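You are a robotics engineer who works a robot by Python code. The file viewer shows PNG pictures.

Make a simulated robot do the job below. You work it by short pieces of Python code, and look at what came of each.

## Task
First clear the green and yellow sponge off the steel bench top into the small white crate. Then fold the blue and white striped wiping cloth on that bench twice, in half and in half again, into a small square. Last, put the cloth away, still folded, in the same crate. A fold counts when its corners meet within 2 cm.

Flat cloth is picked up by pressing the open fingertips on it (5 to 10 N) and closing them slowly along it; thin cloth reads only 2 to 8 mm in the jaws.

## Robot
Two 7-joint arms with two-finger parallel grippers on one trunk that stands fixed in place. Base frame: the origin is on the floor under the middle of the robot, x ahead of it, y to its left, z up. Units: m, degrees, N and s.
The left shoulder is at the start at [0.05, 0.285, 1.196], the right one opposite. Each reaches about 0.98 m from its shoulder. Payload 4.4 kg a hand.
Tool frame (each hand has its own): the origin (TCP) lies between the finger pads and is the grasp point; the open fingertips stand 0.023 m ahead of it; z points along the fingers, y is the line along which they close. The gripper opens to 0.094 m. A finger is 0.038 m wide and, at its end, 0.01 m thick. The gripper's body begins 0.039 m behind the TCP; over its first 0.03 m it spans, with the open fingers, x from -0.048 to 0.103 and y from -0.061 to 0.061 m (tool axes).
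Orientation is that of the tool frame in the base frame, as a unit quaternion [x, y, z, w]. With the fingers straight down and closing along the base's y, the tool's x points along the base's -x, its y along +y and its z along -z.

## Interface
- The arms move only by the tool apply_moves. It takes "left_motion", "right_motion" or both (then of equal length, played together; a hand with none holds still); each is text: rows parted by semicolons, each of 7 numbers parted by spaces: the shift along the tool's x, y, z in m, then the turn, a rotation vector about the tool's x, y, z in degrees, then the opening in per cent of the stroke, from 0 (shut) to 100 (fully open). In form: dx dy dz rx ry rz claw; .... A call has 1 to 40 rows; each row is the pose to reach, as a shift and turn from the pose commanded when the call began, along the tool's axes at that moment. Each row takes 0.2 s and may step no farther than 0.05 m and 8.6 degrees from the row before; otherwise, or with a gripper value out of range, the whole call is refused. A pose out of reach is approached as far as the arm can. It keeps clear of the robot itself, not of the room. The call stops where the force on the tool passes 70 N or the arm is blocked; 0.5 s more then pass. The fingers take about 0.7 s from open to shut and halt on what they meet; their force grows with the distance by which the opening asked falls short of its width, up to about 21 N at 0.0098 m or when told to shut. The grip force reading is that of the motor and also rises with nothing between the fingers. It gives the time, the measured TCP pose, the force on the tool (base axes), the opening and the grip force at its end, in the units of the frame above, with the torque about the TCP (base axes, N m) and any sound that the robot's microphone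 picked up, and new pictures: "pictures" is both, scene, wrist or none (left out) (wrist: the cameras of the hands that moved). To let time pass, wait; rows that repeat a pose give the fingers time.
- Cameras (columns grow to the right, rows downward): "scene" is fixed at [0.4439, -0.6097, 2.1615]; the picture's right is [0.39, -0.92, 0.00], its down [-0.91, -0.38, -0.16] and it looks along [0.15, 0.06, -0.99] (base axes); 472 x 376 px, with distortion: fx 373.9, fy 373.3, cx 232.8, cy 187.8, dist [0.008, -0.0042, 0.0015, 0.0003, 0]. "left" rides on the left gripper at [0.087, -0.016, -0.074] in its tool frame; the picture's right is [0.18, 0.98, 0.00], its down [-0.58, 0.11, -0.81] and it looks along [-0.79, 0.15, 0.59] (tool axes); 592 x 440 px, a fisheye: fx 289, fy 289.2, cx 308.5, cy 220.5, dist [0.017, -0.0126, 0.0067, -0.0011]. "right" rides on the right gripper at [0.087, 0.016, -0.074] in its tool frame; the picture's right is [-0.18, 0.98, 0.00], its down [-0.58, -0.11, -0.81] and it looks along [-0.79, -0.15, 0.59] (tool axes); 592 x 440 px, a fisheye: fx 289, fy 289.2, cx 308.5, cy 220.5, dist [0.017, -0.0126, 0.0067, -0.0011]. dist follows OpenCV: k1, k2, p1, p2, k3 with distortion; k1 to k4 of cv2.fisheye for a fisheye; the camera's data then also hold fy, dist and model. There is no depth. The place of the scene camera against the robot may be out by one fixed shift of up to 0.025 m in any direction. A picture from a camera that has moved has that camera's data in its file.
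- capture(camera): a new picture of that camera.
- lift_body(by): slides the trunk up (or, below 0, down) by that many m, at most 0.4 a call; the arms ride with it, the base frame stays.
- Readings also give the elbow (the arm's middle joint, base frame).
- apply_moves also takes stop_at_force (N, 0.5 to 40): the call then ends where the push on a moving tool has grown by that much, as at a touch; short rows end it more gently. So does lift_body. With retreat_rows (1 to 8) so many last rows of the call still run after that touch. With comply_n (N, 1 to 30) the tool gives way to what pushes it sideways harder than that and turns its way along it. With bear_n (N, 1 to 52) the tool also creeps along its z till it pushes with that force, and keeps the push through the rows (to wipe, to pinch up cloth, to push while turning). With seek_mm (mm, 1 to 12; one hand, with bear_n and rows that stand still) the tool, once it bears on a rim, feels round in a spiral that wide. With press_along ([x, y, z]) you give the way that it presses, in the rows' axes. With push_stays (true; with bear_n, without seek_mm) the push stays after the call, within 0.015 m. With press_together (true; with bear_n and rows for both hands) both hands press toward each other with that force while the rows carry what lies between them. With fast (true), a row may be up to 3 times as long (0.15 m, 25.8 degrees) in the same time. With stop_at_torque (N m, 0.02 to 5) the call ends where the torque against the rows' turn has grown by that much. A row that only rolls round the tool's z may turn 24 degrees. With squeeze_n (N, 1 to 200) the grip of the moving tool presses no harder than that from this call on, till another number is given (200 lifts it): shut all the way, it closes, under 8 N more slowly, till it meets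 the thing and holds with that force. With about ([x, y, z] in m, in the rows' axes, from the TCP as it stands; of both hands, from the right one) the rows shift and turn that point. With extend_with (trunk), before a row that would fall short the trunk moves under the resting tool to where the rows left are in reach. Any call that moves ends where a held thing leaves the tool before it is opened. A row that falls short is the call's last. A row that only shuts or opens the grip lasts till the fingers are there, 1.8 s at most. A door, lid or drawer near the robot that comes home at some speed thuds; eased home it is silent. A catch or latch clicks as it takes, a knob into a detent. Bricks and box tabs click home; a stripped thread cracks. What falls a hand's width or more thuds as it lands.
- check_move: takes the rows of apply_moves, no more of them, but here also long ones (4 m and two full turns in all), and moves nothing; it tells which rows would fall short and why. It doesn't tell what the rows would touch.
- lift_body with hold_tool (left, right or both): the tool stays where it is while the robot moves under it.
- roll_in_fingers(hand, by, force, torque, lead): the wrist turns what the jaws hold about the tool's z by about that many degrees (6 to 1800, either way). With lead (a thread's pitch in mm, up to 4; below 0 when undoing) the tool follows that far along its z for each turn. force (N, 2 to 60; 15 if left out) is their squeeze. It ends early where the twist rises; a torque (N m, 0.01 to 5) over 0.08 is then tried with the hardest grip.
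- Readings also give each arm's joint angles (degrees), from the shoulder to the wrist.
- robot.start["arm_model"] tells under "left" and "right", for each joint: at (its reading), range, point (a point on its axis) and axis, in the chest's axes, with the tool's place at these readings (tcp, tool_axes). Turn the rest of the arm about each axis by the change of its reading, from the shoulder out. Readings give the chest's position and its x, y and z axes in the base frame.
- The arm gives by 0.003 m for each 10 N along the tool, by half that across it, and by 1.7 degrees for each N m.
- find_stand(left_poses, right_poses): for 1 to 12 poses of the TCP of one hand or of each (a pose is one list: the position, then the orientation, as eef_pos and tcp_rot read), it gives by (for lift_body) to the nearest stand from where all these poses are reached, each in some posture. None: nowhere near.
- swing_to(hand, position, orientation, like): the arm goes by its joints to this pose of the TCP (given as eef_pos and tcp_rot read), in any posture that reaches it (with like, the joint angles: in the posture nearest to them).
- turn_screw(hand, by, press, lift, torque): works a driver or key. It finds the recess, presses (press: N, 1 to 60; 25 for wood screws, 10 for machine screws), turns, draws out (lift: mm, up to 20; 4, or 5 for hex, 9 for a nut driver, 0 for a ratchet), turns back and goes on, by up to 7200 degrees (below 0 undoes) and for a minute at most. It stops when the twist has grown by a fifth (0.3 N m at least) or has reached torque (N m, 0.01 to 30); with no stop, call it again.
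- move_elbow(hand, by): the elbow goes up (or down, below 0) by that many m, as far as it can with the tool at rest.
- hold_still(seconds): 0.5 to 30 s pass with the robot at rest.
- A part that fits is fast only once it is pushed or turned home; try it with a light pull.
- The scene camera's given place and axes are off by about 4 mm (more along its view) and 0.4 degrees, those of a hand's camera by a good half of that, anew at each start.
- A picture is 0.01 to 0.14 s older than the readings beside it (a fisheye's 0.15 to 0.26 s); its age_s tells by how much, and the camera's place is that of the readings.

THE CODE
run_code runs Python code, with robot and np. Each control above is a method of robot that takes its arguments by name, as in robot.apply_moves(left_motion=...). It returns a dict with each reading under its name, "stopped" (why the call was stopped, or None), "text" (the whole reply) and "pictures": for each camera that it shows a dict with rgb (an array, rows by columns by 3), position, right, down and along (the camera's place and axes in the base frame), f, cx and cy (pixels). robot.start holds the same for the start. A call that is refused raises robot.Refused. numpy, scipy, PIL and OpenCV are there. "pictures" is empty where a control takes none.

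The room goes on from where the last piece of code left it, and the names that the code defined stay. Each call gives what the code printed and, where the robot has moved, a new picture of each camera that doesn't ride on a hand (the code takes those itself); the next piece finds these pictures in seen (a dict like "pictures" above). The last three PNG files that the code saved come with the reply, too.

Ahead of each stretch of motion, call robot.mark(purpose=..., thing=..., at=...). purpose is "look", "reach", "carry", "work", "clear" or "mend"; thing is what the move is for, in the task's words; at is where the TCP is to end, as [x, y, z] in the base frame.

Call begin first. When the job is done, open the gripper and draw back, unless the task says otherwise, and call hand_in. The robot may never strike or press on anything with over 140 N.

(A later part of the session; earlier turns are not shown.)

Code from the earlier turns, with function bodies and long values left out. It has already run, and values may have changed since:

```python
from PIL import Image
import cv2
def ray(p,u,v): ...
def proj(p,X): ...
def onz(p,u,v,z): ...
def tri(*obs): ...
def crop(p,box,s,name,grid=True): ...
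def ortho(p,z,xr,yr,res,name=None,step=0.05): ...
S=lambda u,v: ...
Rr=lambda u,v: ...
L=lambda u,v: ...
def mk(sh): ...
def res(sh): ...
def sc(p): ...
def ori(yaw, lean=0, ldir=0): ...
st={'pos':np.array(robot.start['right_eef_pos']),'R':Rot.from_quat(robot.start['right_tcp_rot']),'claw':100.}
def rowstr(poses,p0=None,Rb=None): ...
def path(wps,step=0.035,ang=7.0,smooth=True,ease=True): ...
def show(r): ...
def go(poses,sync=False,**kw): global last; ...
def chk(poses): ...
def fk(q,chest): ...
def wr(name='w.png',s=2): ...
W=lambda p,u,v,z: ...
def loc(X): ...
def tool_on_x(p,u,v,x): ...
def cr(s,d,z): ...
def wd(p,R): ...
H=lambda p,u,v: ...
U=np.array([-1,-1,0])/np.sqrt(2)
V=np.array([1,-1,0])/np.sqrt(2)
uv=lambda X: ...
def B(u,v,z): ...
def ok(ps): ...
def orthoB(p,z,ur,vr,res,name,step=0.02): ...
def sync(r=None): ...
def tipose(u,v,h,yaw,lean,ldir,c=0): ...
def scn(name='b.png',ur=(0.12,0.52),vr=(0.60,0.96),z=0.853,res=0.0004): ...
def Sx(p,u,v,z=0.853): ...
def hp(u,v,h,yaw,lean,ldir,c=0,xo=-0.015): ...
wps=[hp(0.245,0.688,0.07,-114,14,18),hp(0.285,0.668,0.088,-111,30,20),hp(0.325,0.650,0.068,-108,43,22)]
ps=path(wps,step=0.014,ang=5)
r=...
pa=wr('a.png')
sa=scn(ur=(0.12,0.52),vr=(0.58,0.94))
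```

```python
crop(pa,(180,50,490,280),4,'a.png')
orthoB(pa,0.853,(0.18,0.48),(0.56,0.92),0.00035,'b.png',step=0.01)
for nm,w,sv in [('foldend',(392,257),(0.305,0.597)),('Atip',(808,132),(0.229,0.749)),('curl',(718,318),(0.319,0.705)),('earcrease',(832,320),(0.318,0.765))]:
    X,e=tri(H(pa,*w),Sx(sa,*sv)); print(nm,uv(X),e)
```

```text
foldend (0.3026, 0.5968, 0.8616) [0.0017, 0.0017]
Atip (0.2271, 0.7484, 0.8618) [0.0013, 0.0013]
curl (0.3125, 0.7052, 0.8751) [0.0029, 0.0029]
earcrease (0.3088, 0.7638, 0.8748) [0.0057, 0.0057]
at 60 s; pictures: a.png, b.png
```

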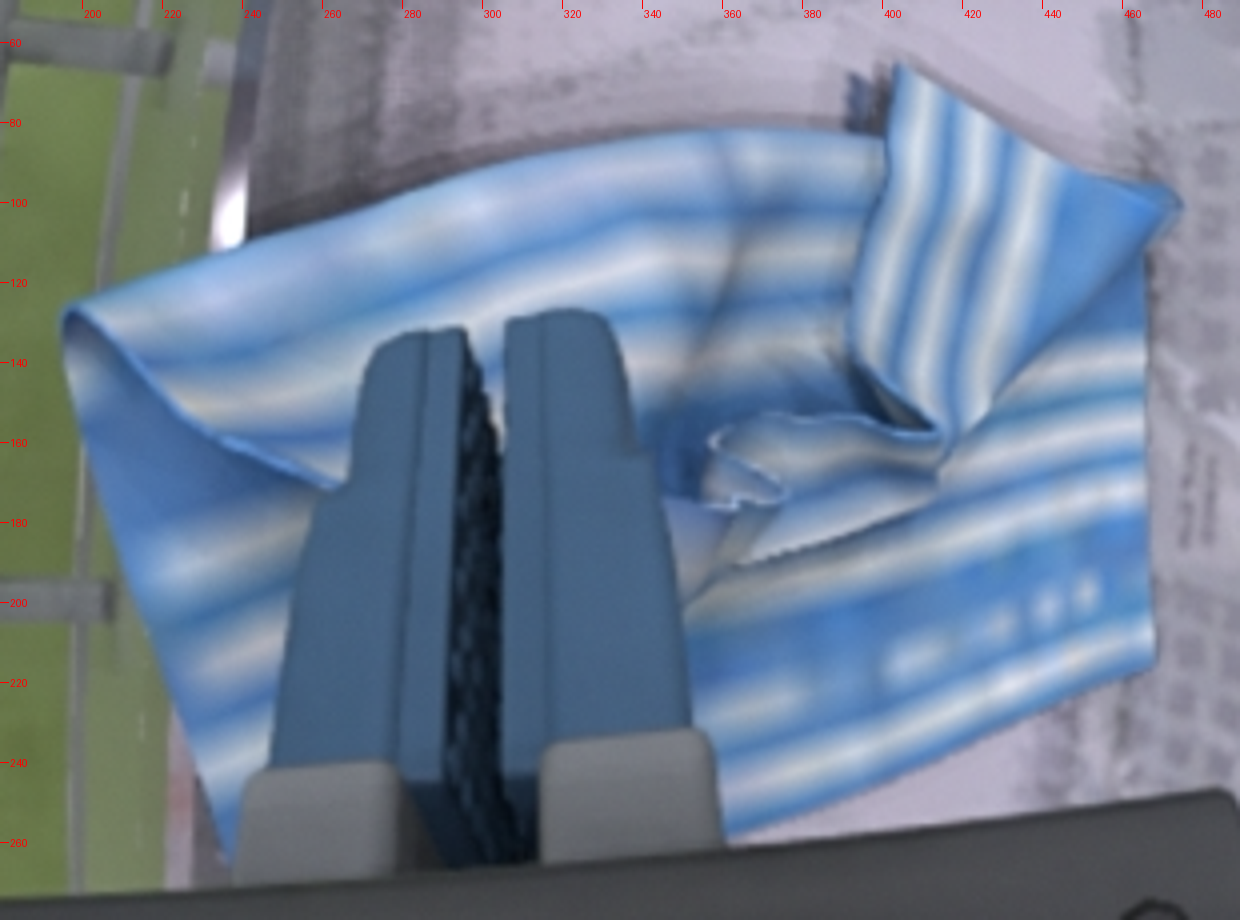

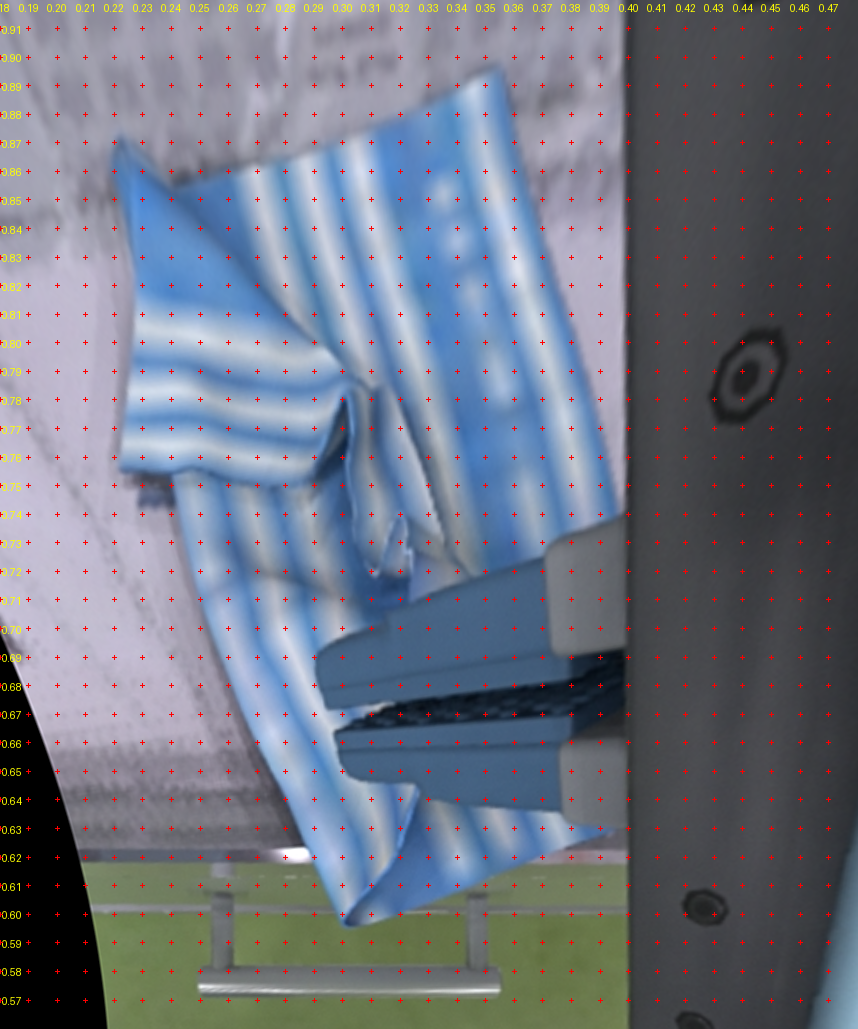

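```python
box=np.array([[x,y,z] for x in (-0.048,0.103) for y in (-0.061,0.061) for z in (-0.039,-0.069)]+[[x,y,0.023] for x in (-0.019,0.019) for y in (-0.01,0.01)])
def clear(p,R):
    X=p+R.apply(box); i=np.argmin(X[:8,2]); return uv(X[i]),round(X[8:,2].min(),4)
wps=[hp(0.358,0.637,0.052,-106,45,23),hp(0.385,0.632,0.017,-104,45,23)]
print(clear(*wps[-1][:2]), uv(wps[-1][0]-0.162*wps[-1][1].apply([0,0,1])))
ps=path(wps,step=0.011,ang=5)
if ok(ps):
    r=go(ps); print(uv(r['right_elbow']))
pa=wr('a.png'); sa=scn(ur=(0.12,0.52),vr=(0.58,0.94))
orthoB(pa,0.853,(0.2,0.5),(0.56,0.92),0.00035,'c.png',step=0.01)
```

```text
((0.4654, 0.5883, 0.8619), np.float64(0.8592)) (0.4946, 0.5748, 1.0038)
t 62.8 stopped None pos [0.1609, -0.7117, 0.8866] F [0.1, -0.2, 0.2] M [0.04, 0.01, 0.01] w 0.0025 g 20.9
 q [84.3, 144.6, -94.9, 115.5, 132.5, -57.1, 58.8] elbow [-0.2787, -0.5453, 1.0692] chest [0.0004, -0.0001, 1.0371]
(0.5827, 0.1885, 1.0692)
at 63 s; pictures: scene, a.png, b.png, c.png
```

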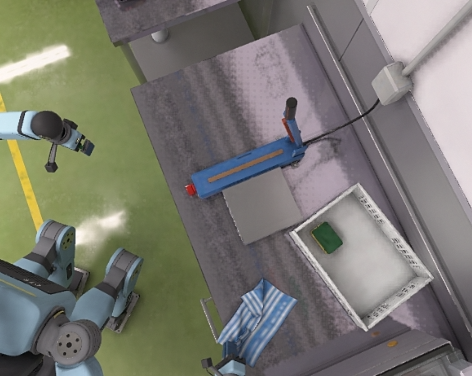

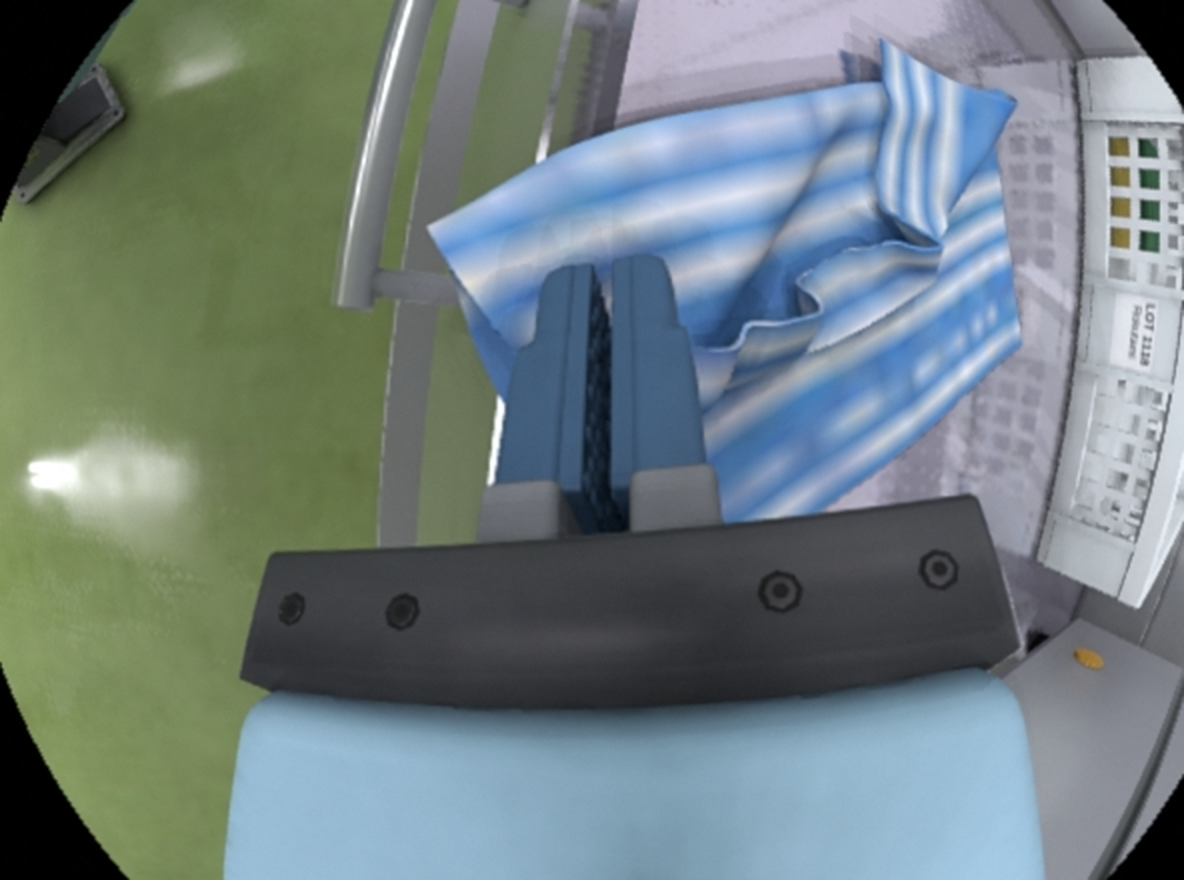

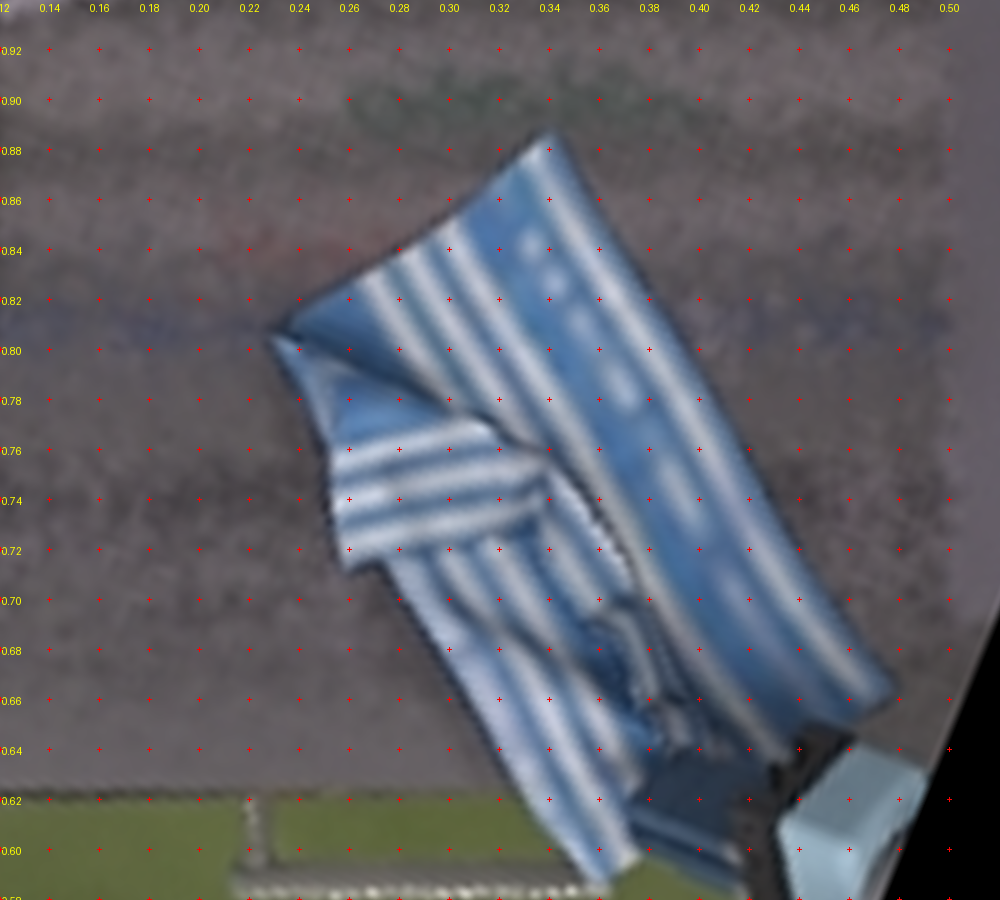

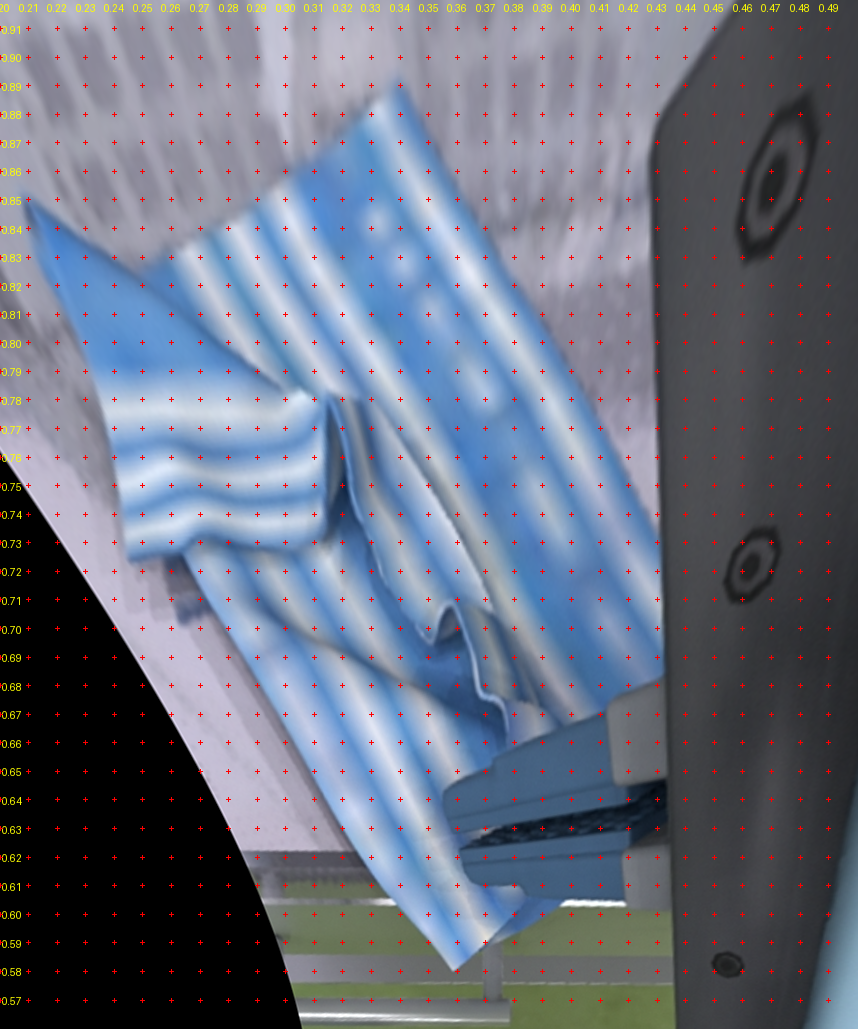

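```python
robot.mark(purpose='clear',thing='near corner of the wiping cloth',at=list(hp(0.41,0.61,0.10,-104,28,23)[0]))
p0=st['pos'].copy(); Ra=st['R']
r=go([(p0,Ra,15),(p0,Ra,30),(p0,Ra,30)])
wps=[hp(0.405,0.622,0.04,-104,42,23,30),hp(0.412,0.612,0.10,-104,28,23,36)]
ps=path(wps,step=0.016,ang=5)
if ok(ps):
    r=go(ps); print(uv(r['right_elbow']))
pa=wr('a.png'); sa=scn(ur=(0.12,0.52),vr=(0.56,0.92))
orthoB(pa,0.853,(0.2,0.52),(0.56,0.92),0.00035,'c.png',step=0.01)
```

```text
t 64.1 stopped None pos [0.161, -0.7116, 0.8868] F [0.0, -0.1, 1.2] M [0.02, -0.01, 0.04] w 0.0277 g 0.0
 q [84.3, 144.5, -94.9, 115.3, 132.5, -57.4, 58.6] elbow [-0.2787, -0.5453, 1.0692] chest [0.0004, -0.0001, 1.0371]
t 66.0 stopped None pos [0.1348, -0.7128, 0.9723] F [0.0, 0.1, 0.2] M [-0.02, 0.01, 0.01] w 0.0358 g 0.1
 q [73.2, 146.7, -77.7, 116.5, 127.1, -70.0, 70.0] elbow [-0.2731, -0.5339, 1.1346] chest [-0.0001, -0.0001, 1.0338]
(0.5706, 0.1844, 1.1346)
at 66 s; pictures: scene, a.png, b.png, c.png
```

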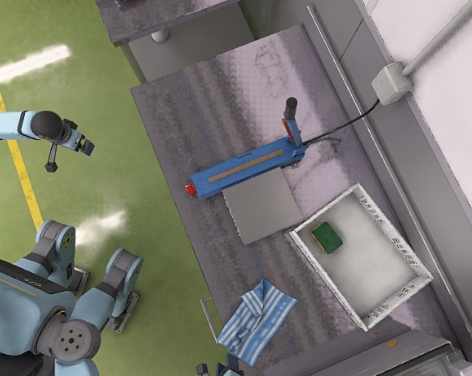

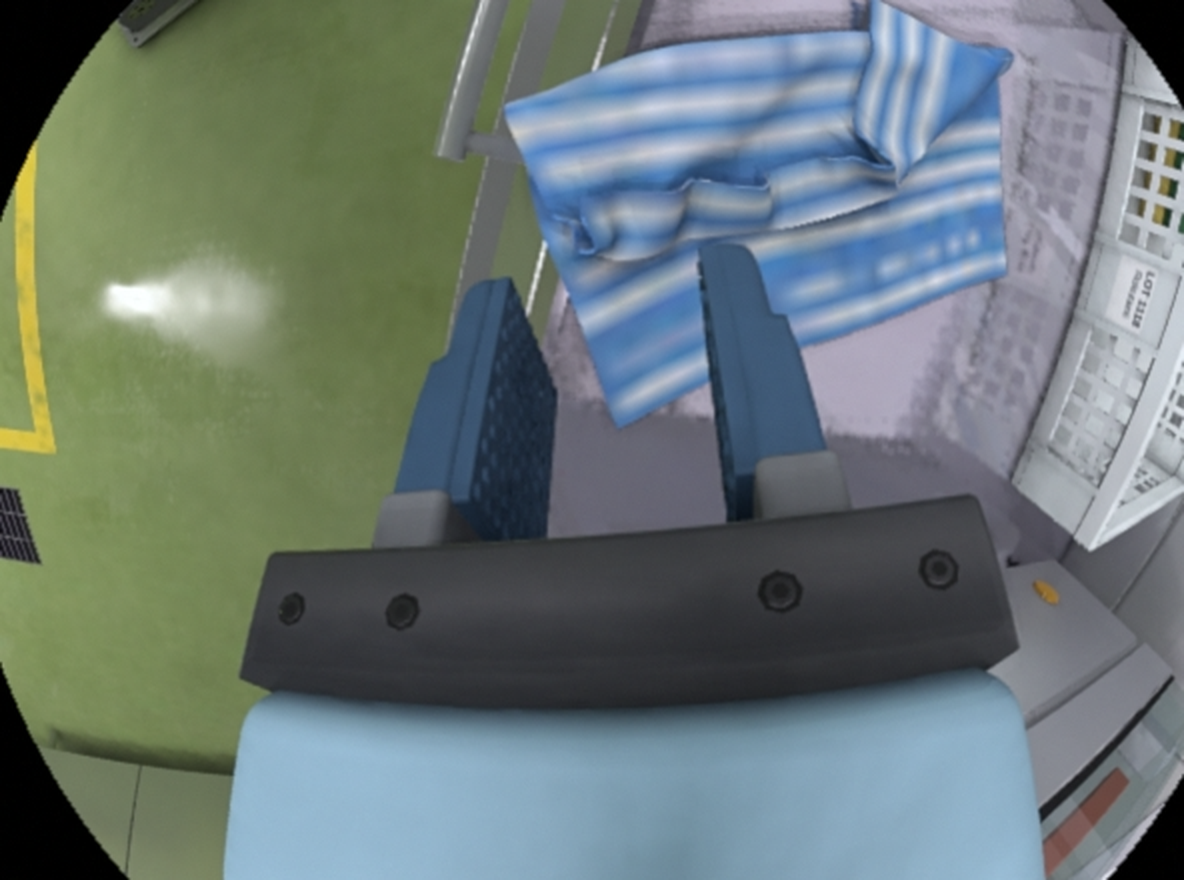

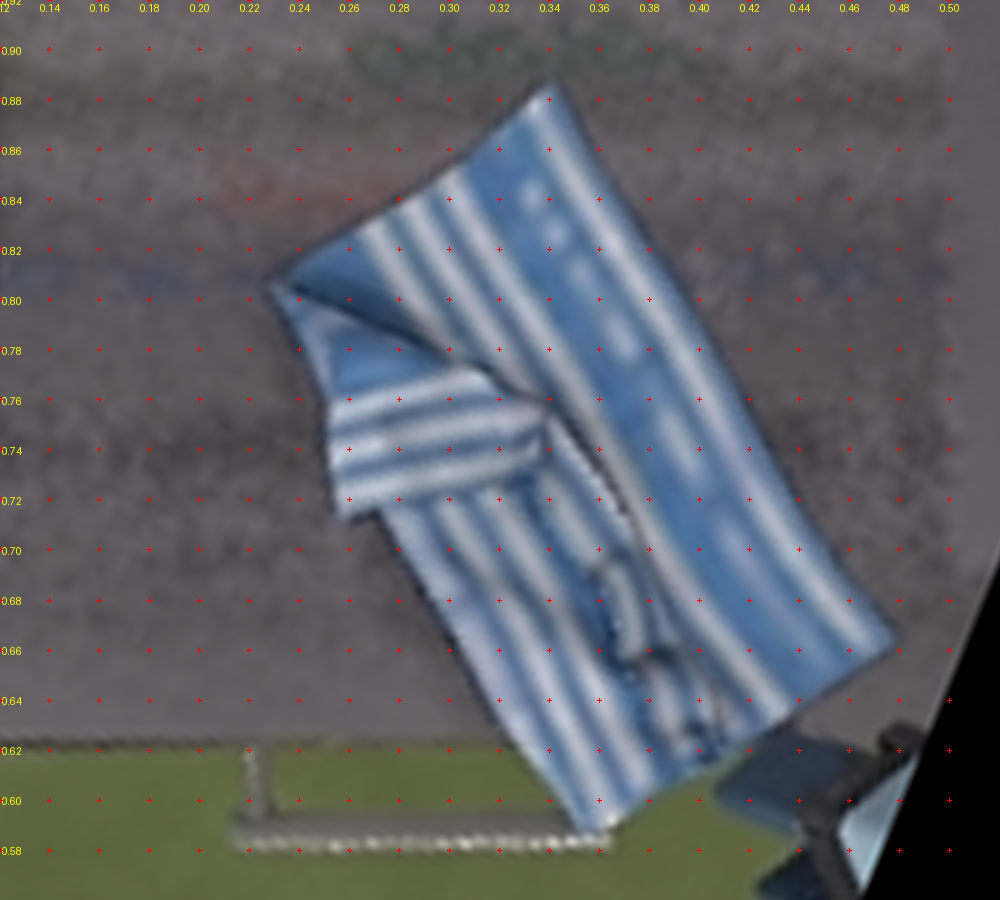

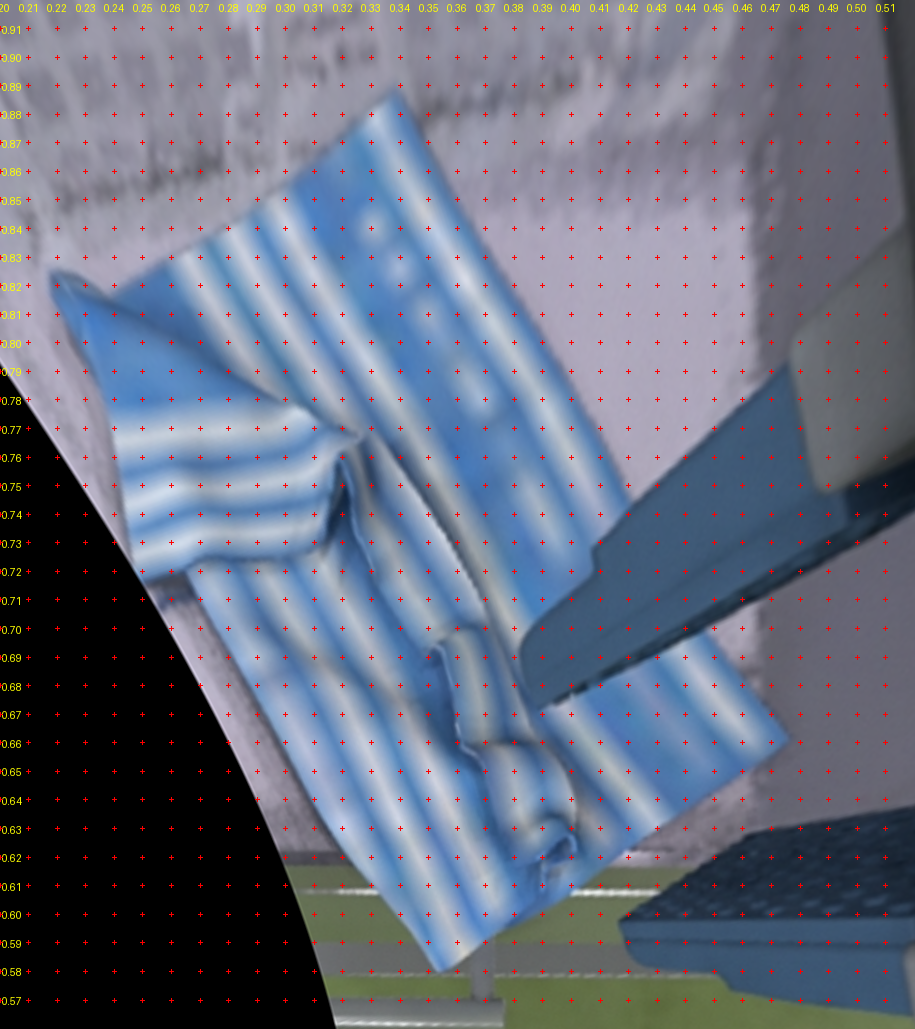

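```python
robot.mark(purpose='mend',thing='upper edge of the wiping cloth',at=list(B(0.35,0.727,0.882)))
wps=[tipose(0.385,0.665,0.10,-62,12,23,48),tipose(0.350,0.724,0.062,-16,0,23,60)]
ps=path(wps,step=0.025,ang=8)
print(len(ps))
if ok(ps):
    r=go(ps,sync=True); print(uv(r['right_elbow']))
pprev=pa
pa=wr('a.png'); sa2=scn(ur=(0.12,0.52),vr=(0.56,0.92))
orthoB(pa,0.865,(0.24,0.46),(0.64,0.88),0.00025,'c.png',step=0.01)
```

```text
13
t 69.0 stopped None pos [0.2638, -0.7595, 0.9348] F [-0.2, 0.1, 0.0] M [-0.03, 0.0, -0.03] w 0.0561 g 0.0
 q [65.3, 120.0, -69.2, 106.3, 101.3, -85.7, 3.9] elbow [-0.1234, -0.6585, 1.122] chest [-0.0001, 0.0006, 1.0348]
 synced; err 0.0014

(0.5529, 0.3784, 1.122)
at 69 s; pictures: scene, a.png, b.png, c.png
```

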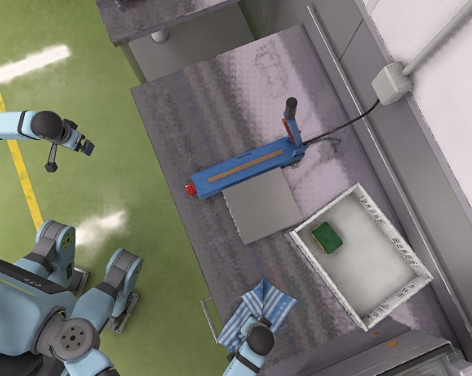

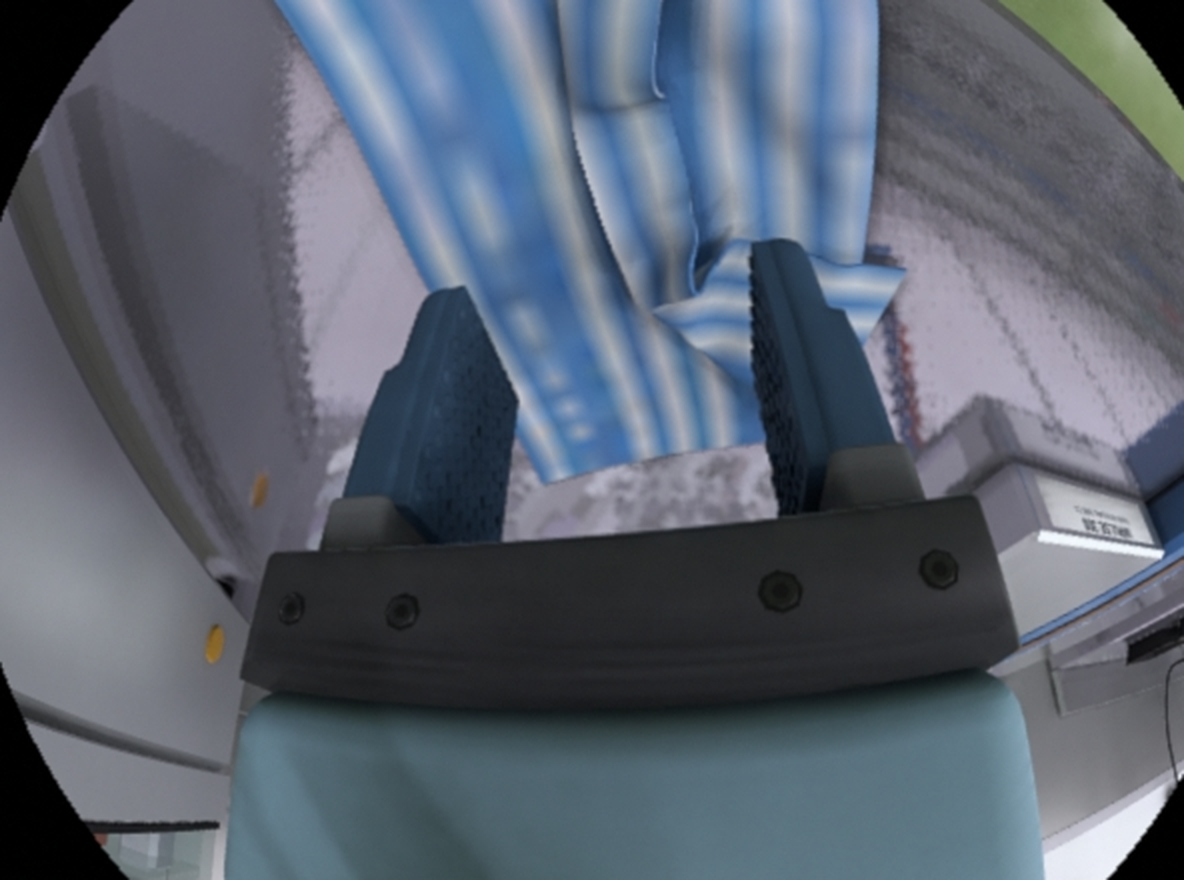

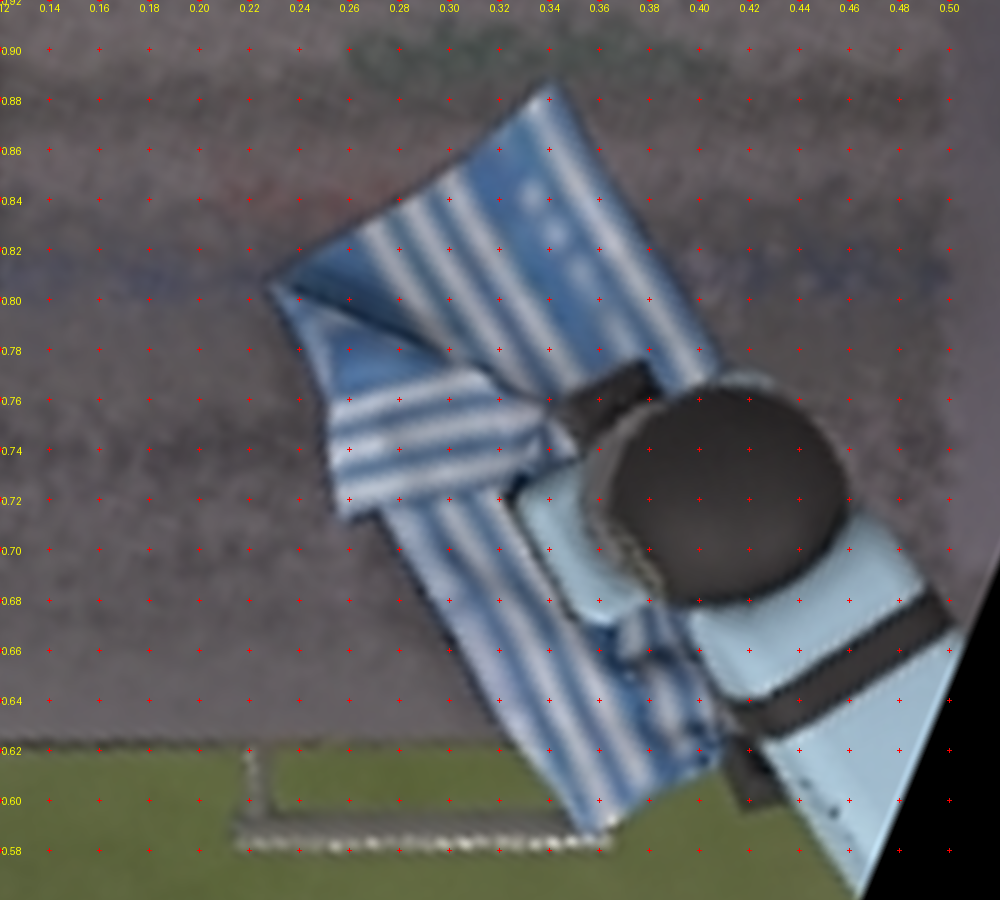

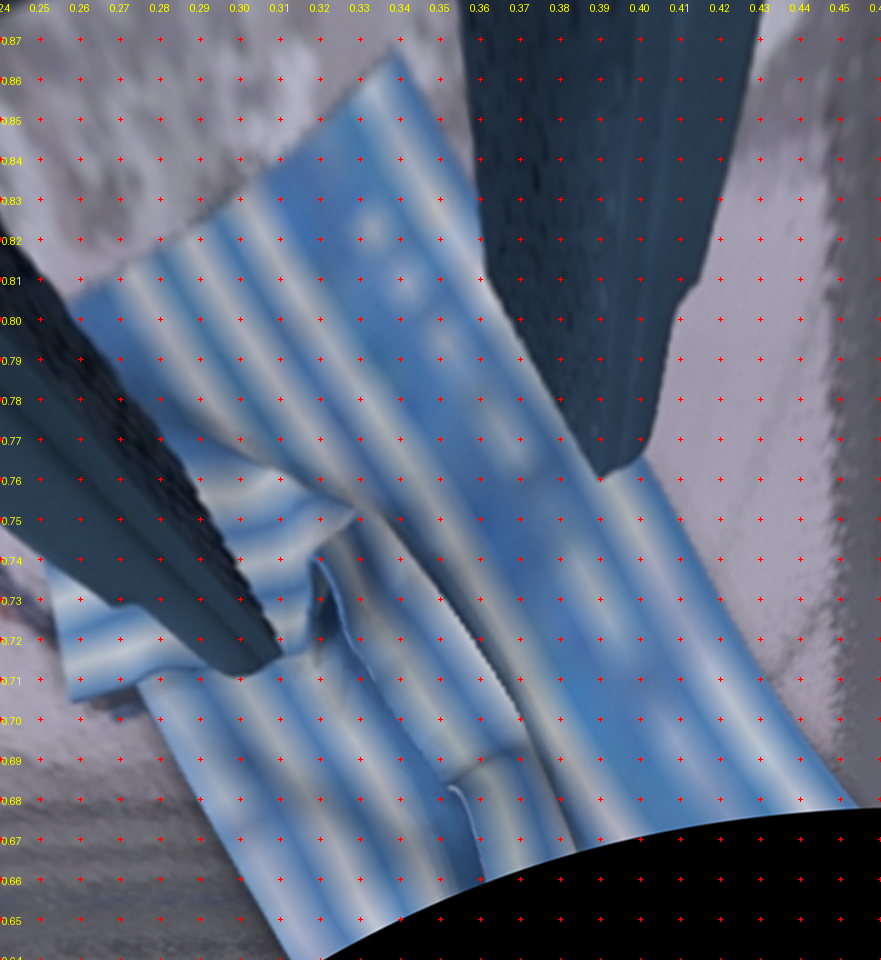

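```python
for nm,a,b in [('apex',(899,183),(653,313)),('kink',(768,182),(662,97)),('earkink',(893,168),(694,290)),('front',(772,222),(575,110)),('B',(1006,274),(549,485))]:
    X,e=tri(H(pprev,*a),H(pa,*b)); print(nm,uv(X),e)
def curve_match(pA,ptsA,pB,polyB):
    # for each pixel in A find the point of polyline in B whose ray passes nearest
    out=[]
    polyB=np.array(polyB,float); dense=np.vstack([np.linspace(polyB[i],polyB[i+1],30) for i in range(len(polyB)-1)])
    for a in ptsA:
        best=min(((tri(H(pA,*a),H(pB,*b))) for b in dense),key=lambda z:z[1][0])
        out.append((uv(best[0]),best[1][0]))
    return out
print(curve_match(pa,[(680,150),(690,200),(697,250)],pprev,[(770,175),(790,165),(830,158),(870,160),(893,168)]))
print(curve_match(pa,[(583,165),(605,235),(625,280)],pprev,[(778,228),(830,218),(870,205),(897,192)]))
crop(pprev,(240,0,520,150),4,'a.png'); crop(pa,(250,0,460,200),5,'b.png')
```

```text
apex (0.3286, 0.7511, 0.8687) [0.001, 0.001]
kink (0.3532, 0.6815, 0.8719) [0.0004, 0.0004]
earkink (0.3289, 0.7227, 0.8908) [0.0014, 0.0014]
front (0.3696, 0.6952, 0.8631) [0.0021, 0.0021]
B (0.3432, 0.8299, 0.8897) [0.0009, 0.0009]
[((0.341, 0.6983, 0.8594), 0.0001), ((0.3333, 0.7102, 0.8639), 0.0001), ((0.3285, 0.719, 0.875), 0.0001)]
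[((0.3645, 0.7117, 0.8592), 0.0), ((0.3526, 0.7286, 0.8655), 0.0001), ((0.3429, 0.7389, 0.8708), 0.0)]
at 69 s; pictures: a.png, b.png
```

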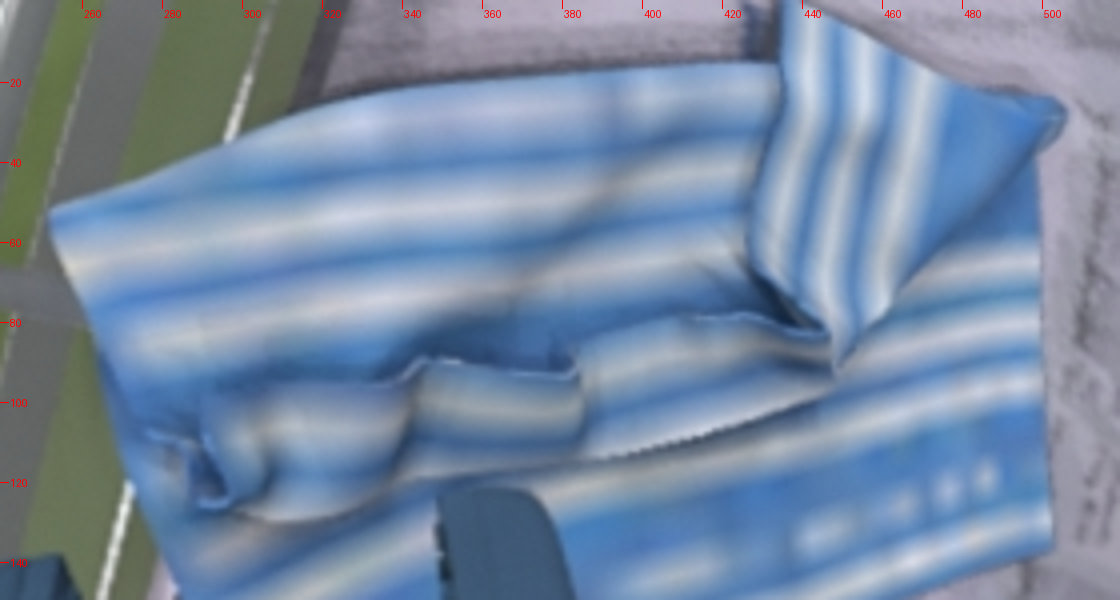

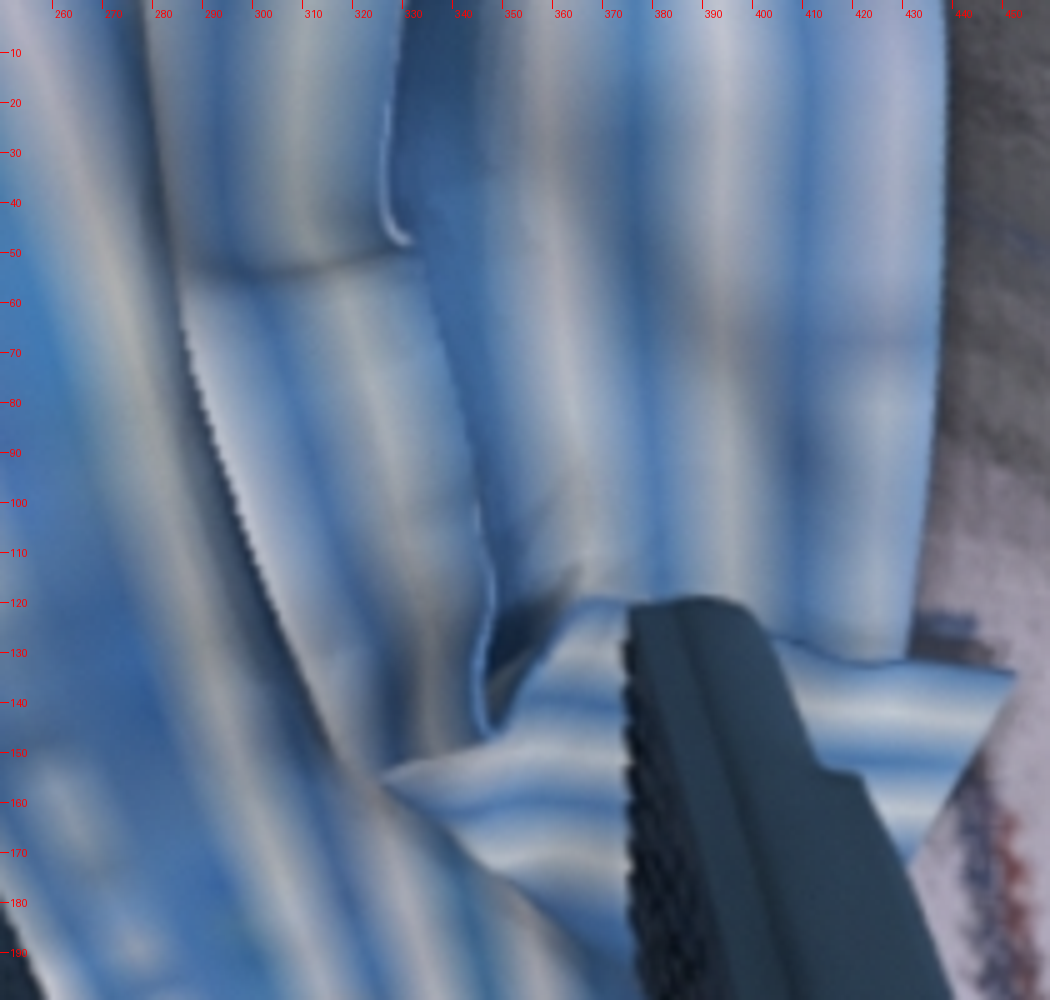

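```python
tv=np.array([0.872,0.49]); wv=np.array([-0.49,0.872])
def TW(T,Wc): q=T*tv+Wc*wv; return q[0],q[1]
def tw(X): a=np.array(uv(X)[:2]); return round(a@tv,4),round(a@wv,4),round(X[2],4)
wps=[tipose(*TW(0.653,0.447),0.025,-16,0,23,42),tipose(*TW(0.653,0.447),0.003,-16,0,23,42)]
ps=path(wps,step=0.015)
if ok(ps):
    r=go(ps,sync=True)
pb=wr('b.png')
```

```text
t 70.6 stopped None pos [0.2524, -0.7484, 0.8764] F [-0.6, -0.6, -0.4] M [-0.01, -0.01, -0.01] w 0.0399 g 0.0
 q [64.5, 120.8, -77.0, 109.5, 99.0, -77.2, 5.3] elbow [-0.1285, -0.658, 1.127] chest [0.0, 0.0006, 1.0347]
 synced; err 0.0022
at 71 s; pictures: scene, b.png
```

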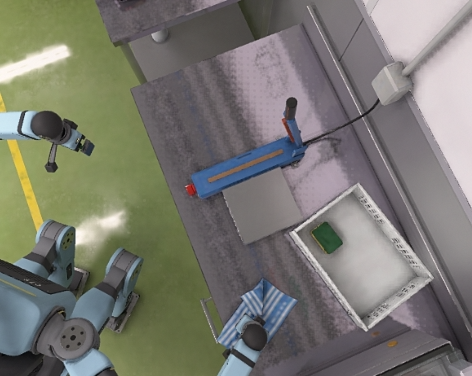

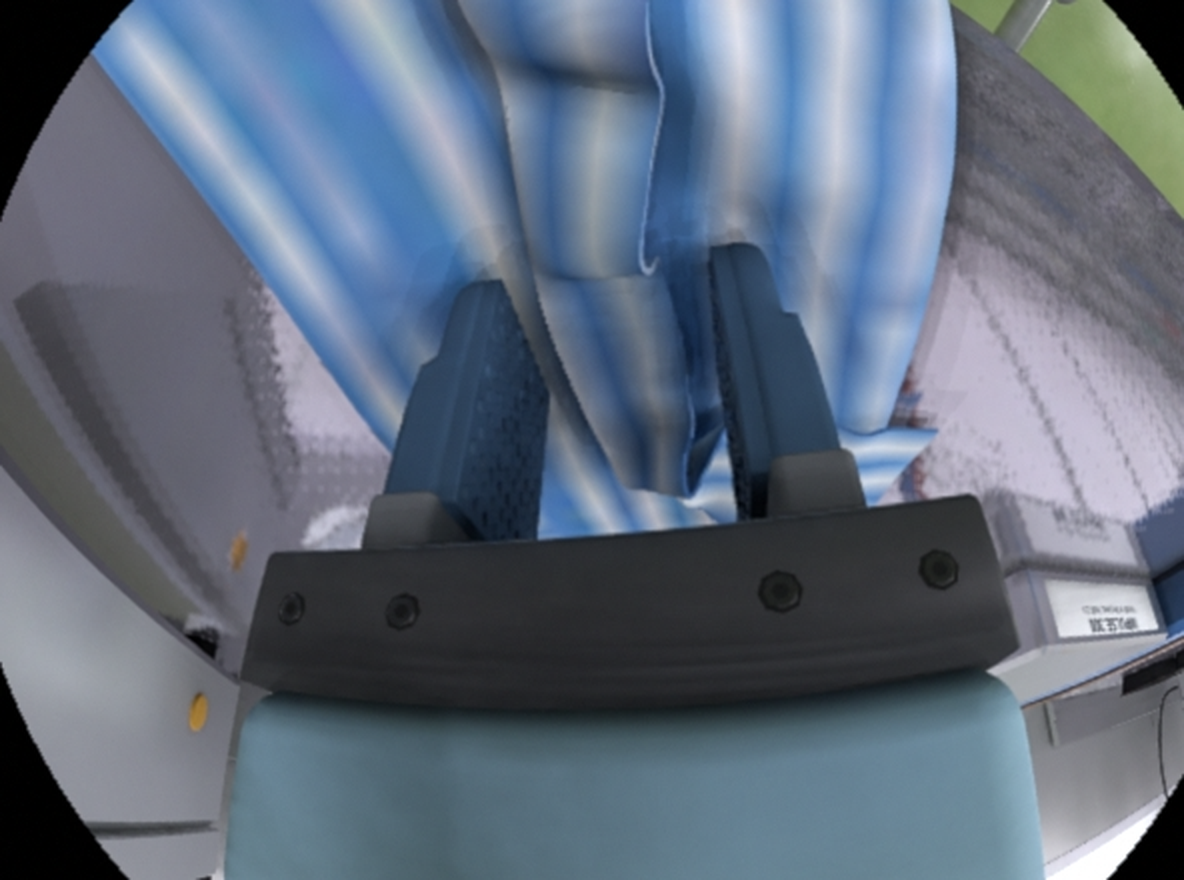

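```python
rows=[(st['pos'],st['R'],c) for c in [35,28,21,14,7,0,0]]
r=go(rows)
pb=wr('b.png')
```

```text
t 73.6 stopped None pos [0.2524, -0.7483, 0.8768] F [0.4, 0.2, 1.1] M [-0.02, -0.01, -0.02] w 0.0032 g 20.7
 q [64.4, 120.6, -76.9, 109.2, 99.5, -77.5, 5.1] elbow [-0.1264, -0.6547, 1.1215] chest [0.0, 0.0007, 1.0347]
at 74 s; pictures: scene, b.png
```

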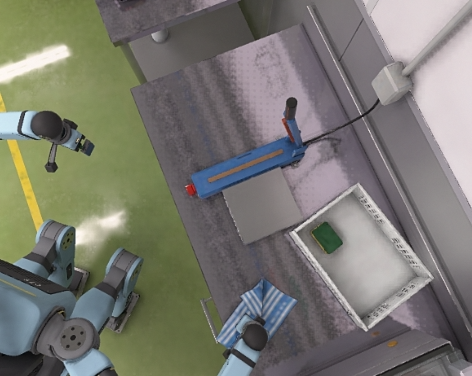

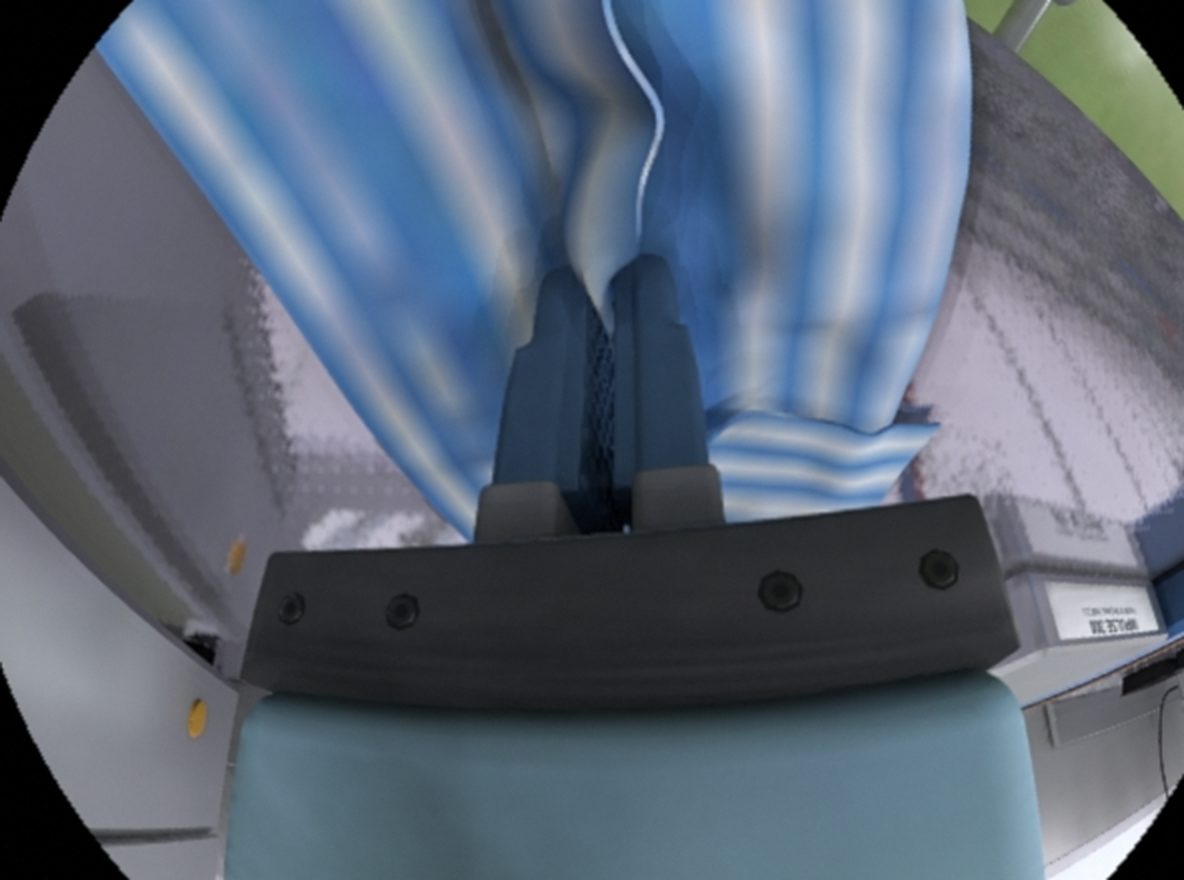

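```python
LD=74.3
wps=[tipose(*TW(0.646,0.450),0.035,-16,5,LD),tipose(*TW(0.628,0.459),0.070,-16,15,LD),tipose(*TW(0.612,0.467),0.092,-16,28,LD)]
ps=path(wps,step=0.013,ang=5)
print(len(ps))
if ok(ps):
    r=go(ps); print(uv(r['right_elbow']))
def orthoT(p,z,Tr,Wr,res,name,step=0.02):
    from PIL import ImageDraw
    Ts=np.arange(Tr[0],Tr[1],res); Ws=np.arange(Wr[1],Wr[0],-res)
    Tg,Wg=np.meshgrid(Ts,Ws); ug=Tg*tv[0]+Wg*wv[0]; vg=Tg*tv[1]+Wg*wv[1]
    pts=ug.reshape(-1,1)*U+vg.reshape(-1,1)*V+np.array([0,0,z])
    m=proj(p,pts).astype(np.float32)
    out=cv2.remap(p['rgb'],m[:,0].reshape(Tg.shape),m[:,1].reshape(Tg.shape),cv2.INTER_CUBIC)
    im=Image.fromarray(out); d=ImageDraw.Draw(im)
    for v in np.arange(np.ceil(Wr[0]/step)*step,Wr[1],step):
        rr=(Wr[1]-v)/res; d.text((2,rr-5),f'{v:.2f}',fill='yellow')
        for u in np.arange(np.ceil(Tr[0]/step)*step,Tr[1],step):
            c=(u-Tr[0])/res; d.line([c-2,rr,c+2,rr],fill='red'); d.line([c,rr-2,c,rr+2],fill='red')
    for u in np.arange(np.ceil(Tr[0]/step)*step,Tr[1],step): d.text(((u-Tr[0])/res-10,2),f'{u:.2f}',fill='yellow')
    im.save(name); return out
def scT(name='b.png',Tr=(0.5,0.82),Wr=(0.29,0.65),z=0.853):
    ps_=[robot.capture(camera='scene')['pictures']['scene'] for _ in range(3)]
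    p=sc(ps_[0]); p['rgb']=np.mean([x['rgb'].astype(float) for x in ps_],0).astype(np.uint8)
    orthoT(p,z,Tr,Wr,0.0004,name); return p
pa=wr('a.png'); sa=scT()
```

```text
10
t 76.2 stopped None pos [0.2828, -0.7279, 0.9641] F [0.0, -0.1, 0.0] M [-0.02, -0.01, 0.02] w 0.0032 g 20.7
 q [70.8, 117.4, -70.4, 99.0, 127.3, -91.7, -0.1] elbow [-0.1127, -0.6691, 1.0967] chest [-0.0002, -0.0007, 1.0319]
(0.5528, 0.3934, 1.0967)
at 76 s; pictures: scene, a.png, b.png
```

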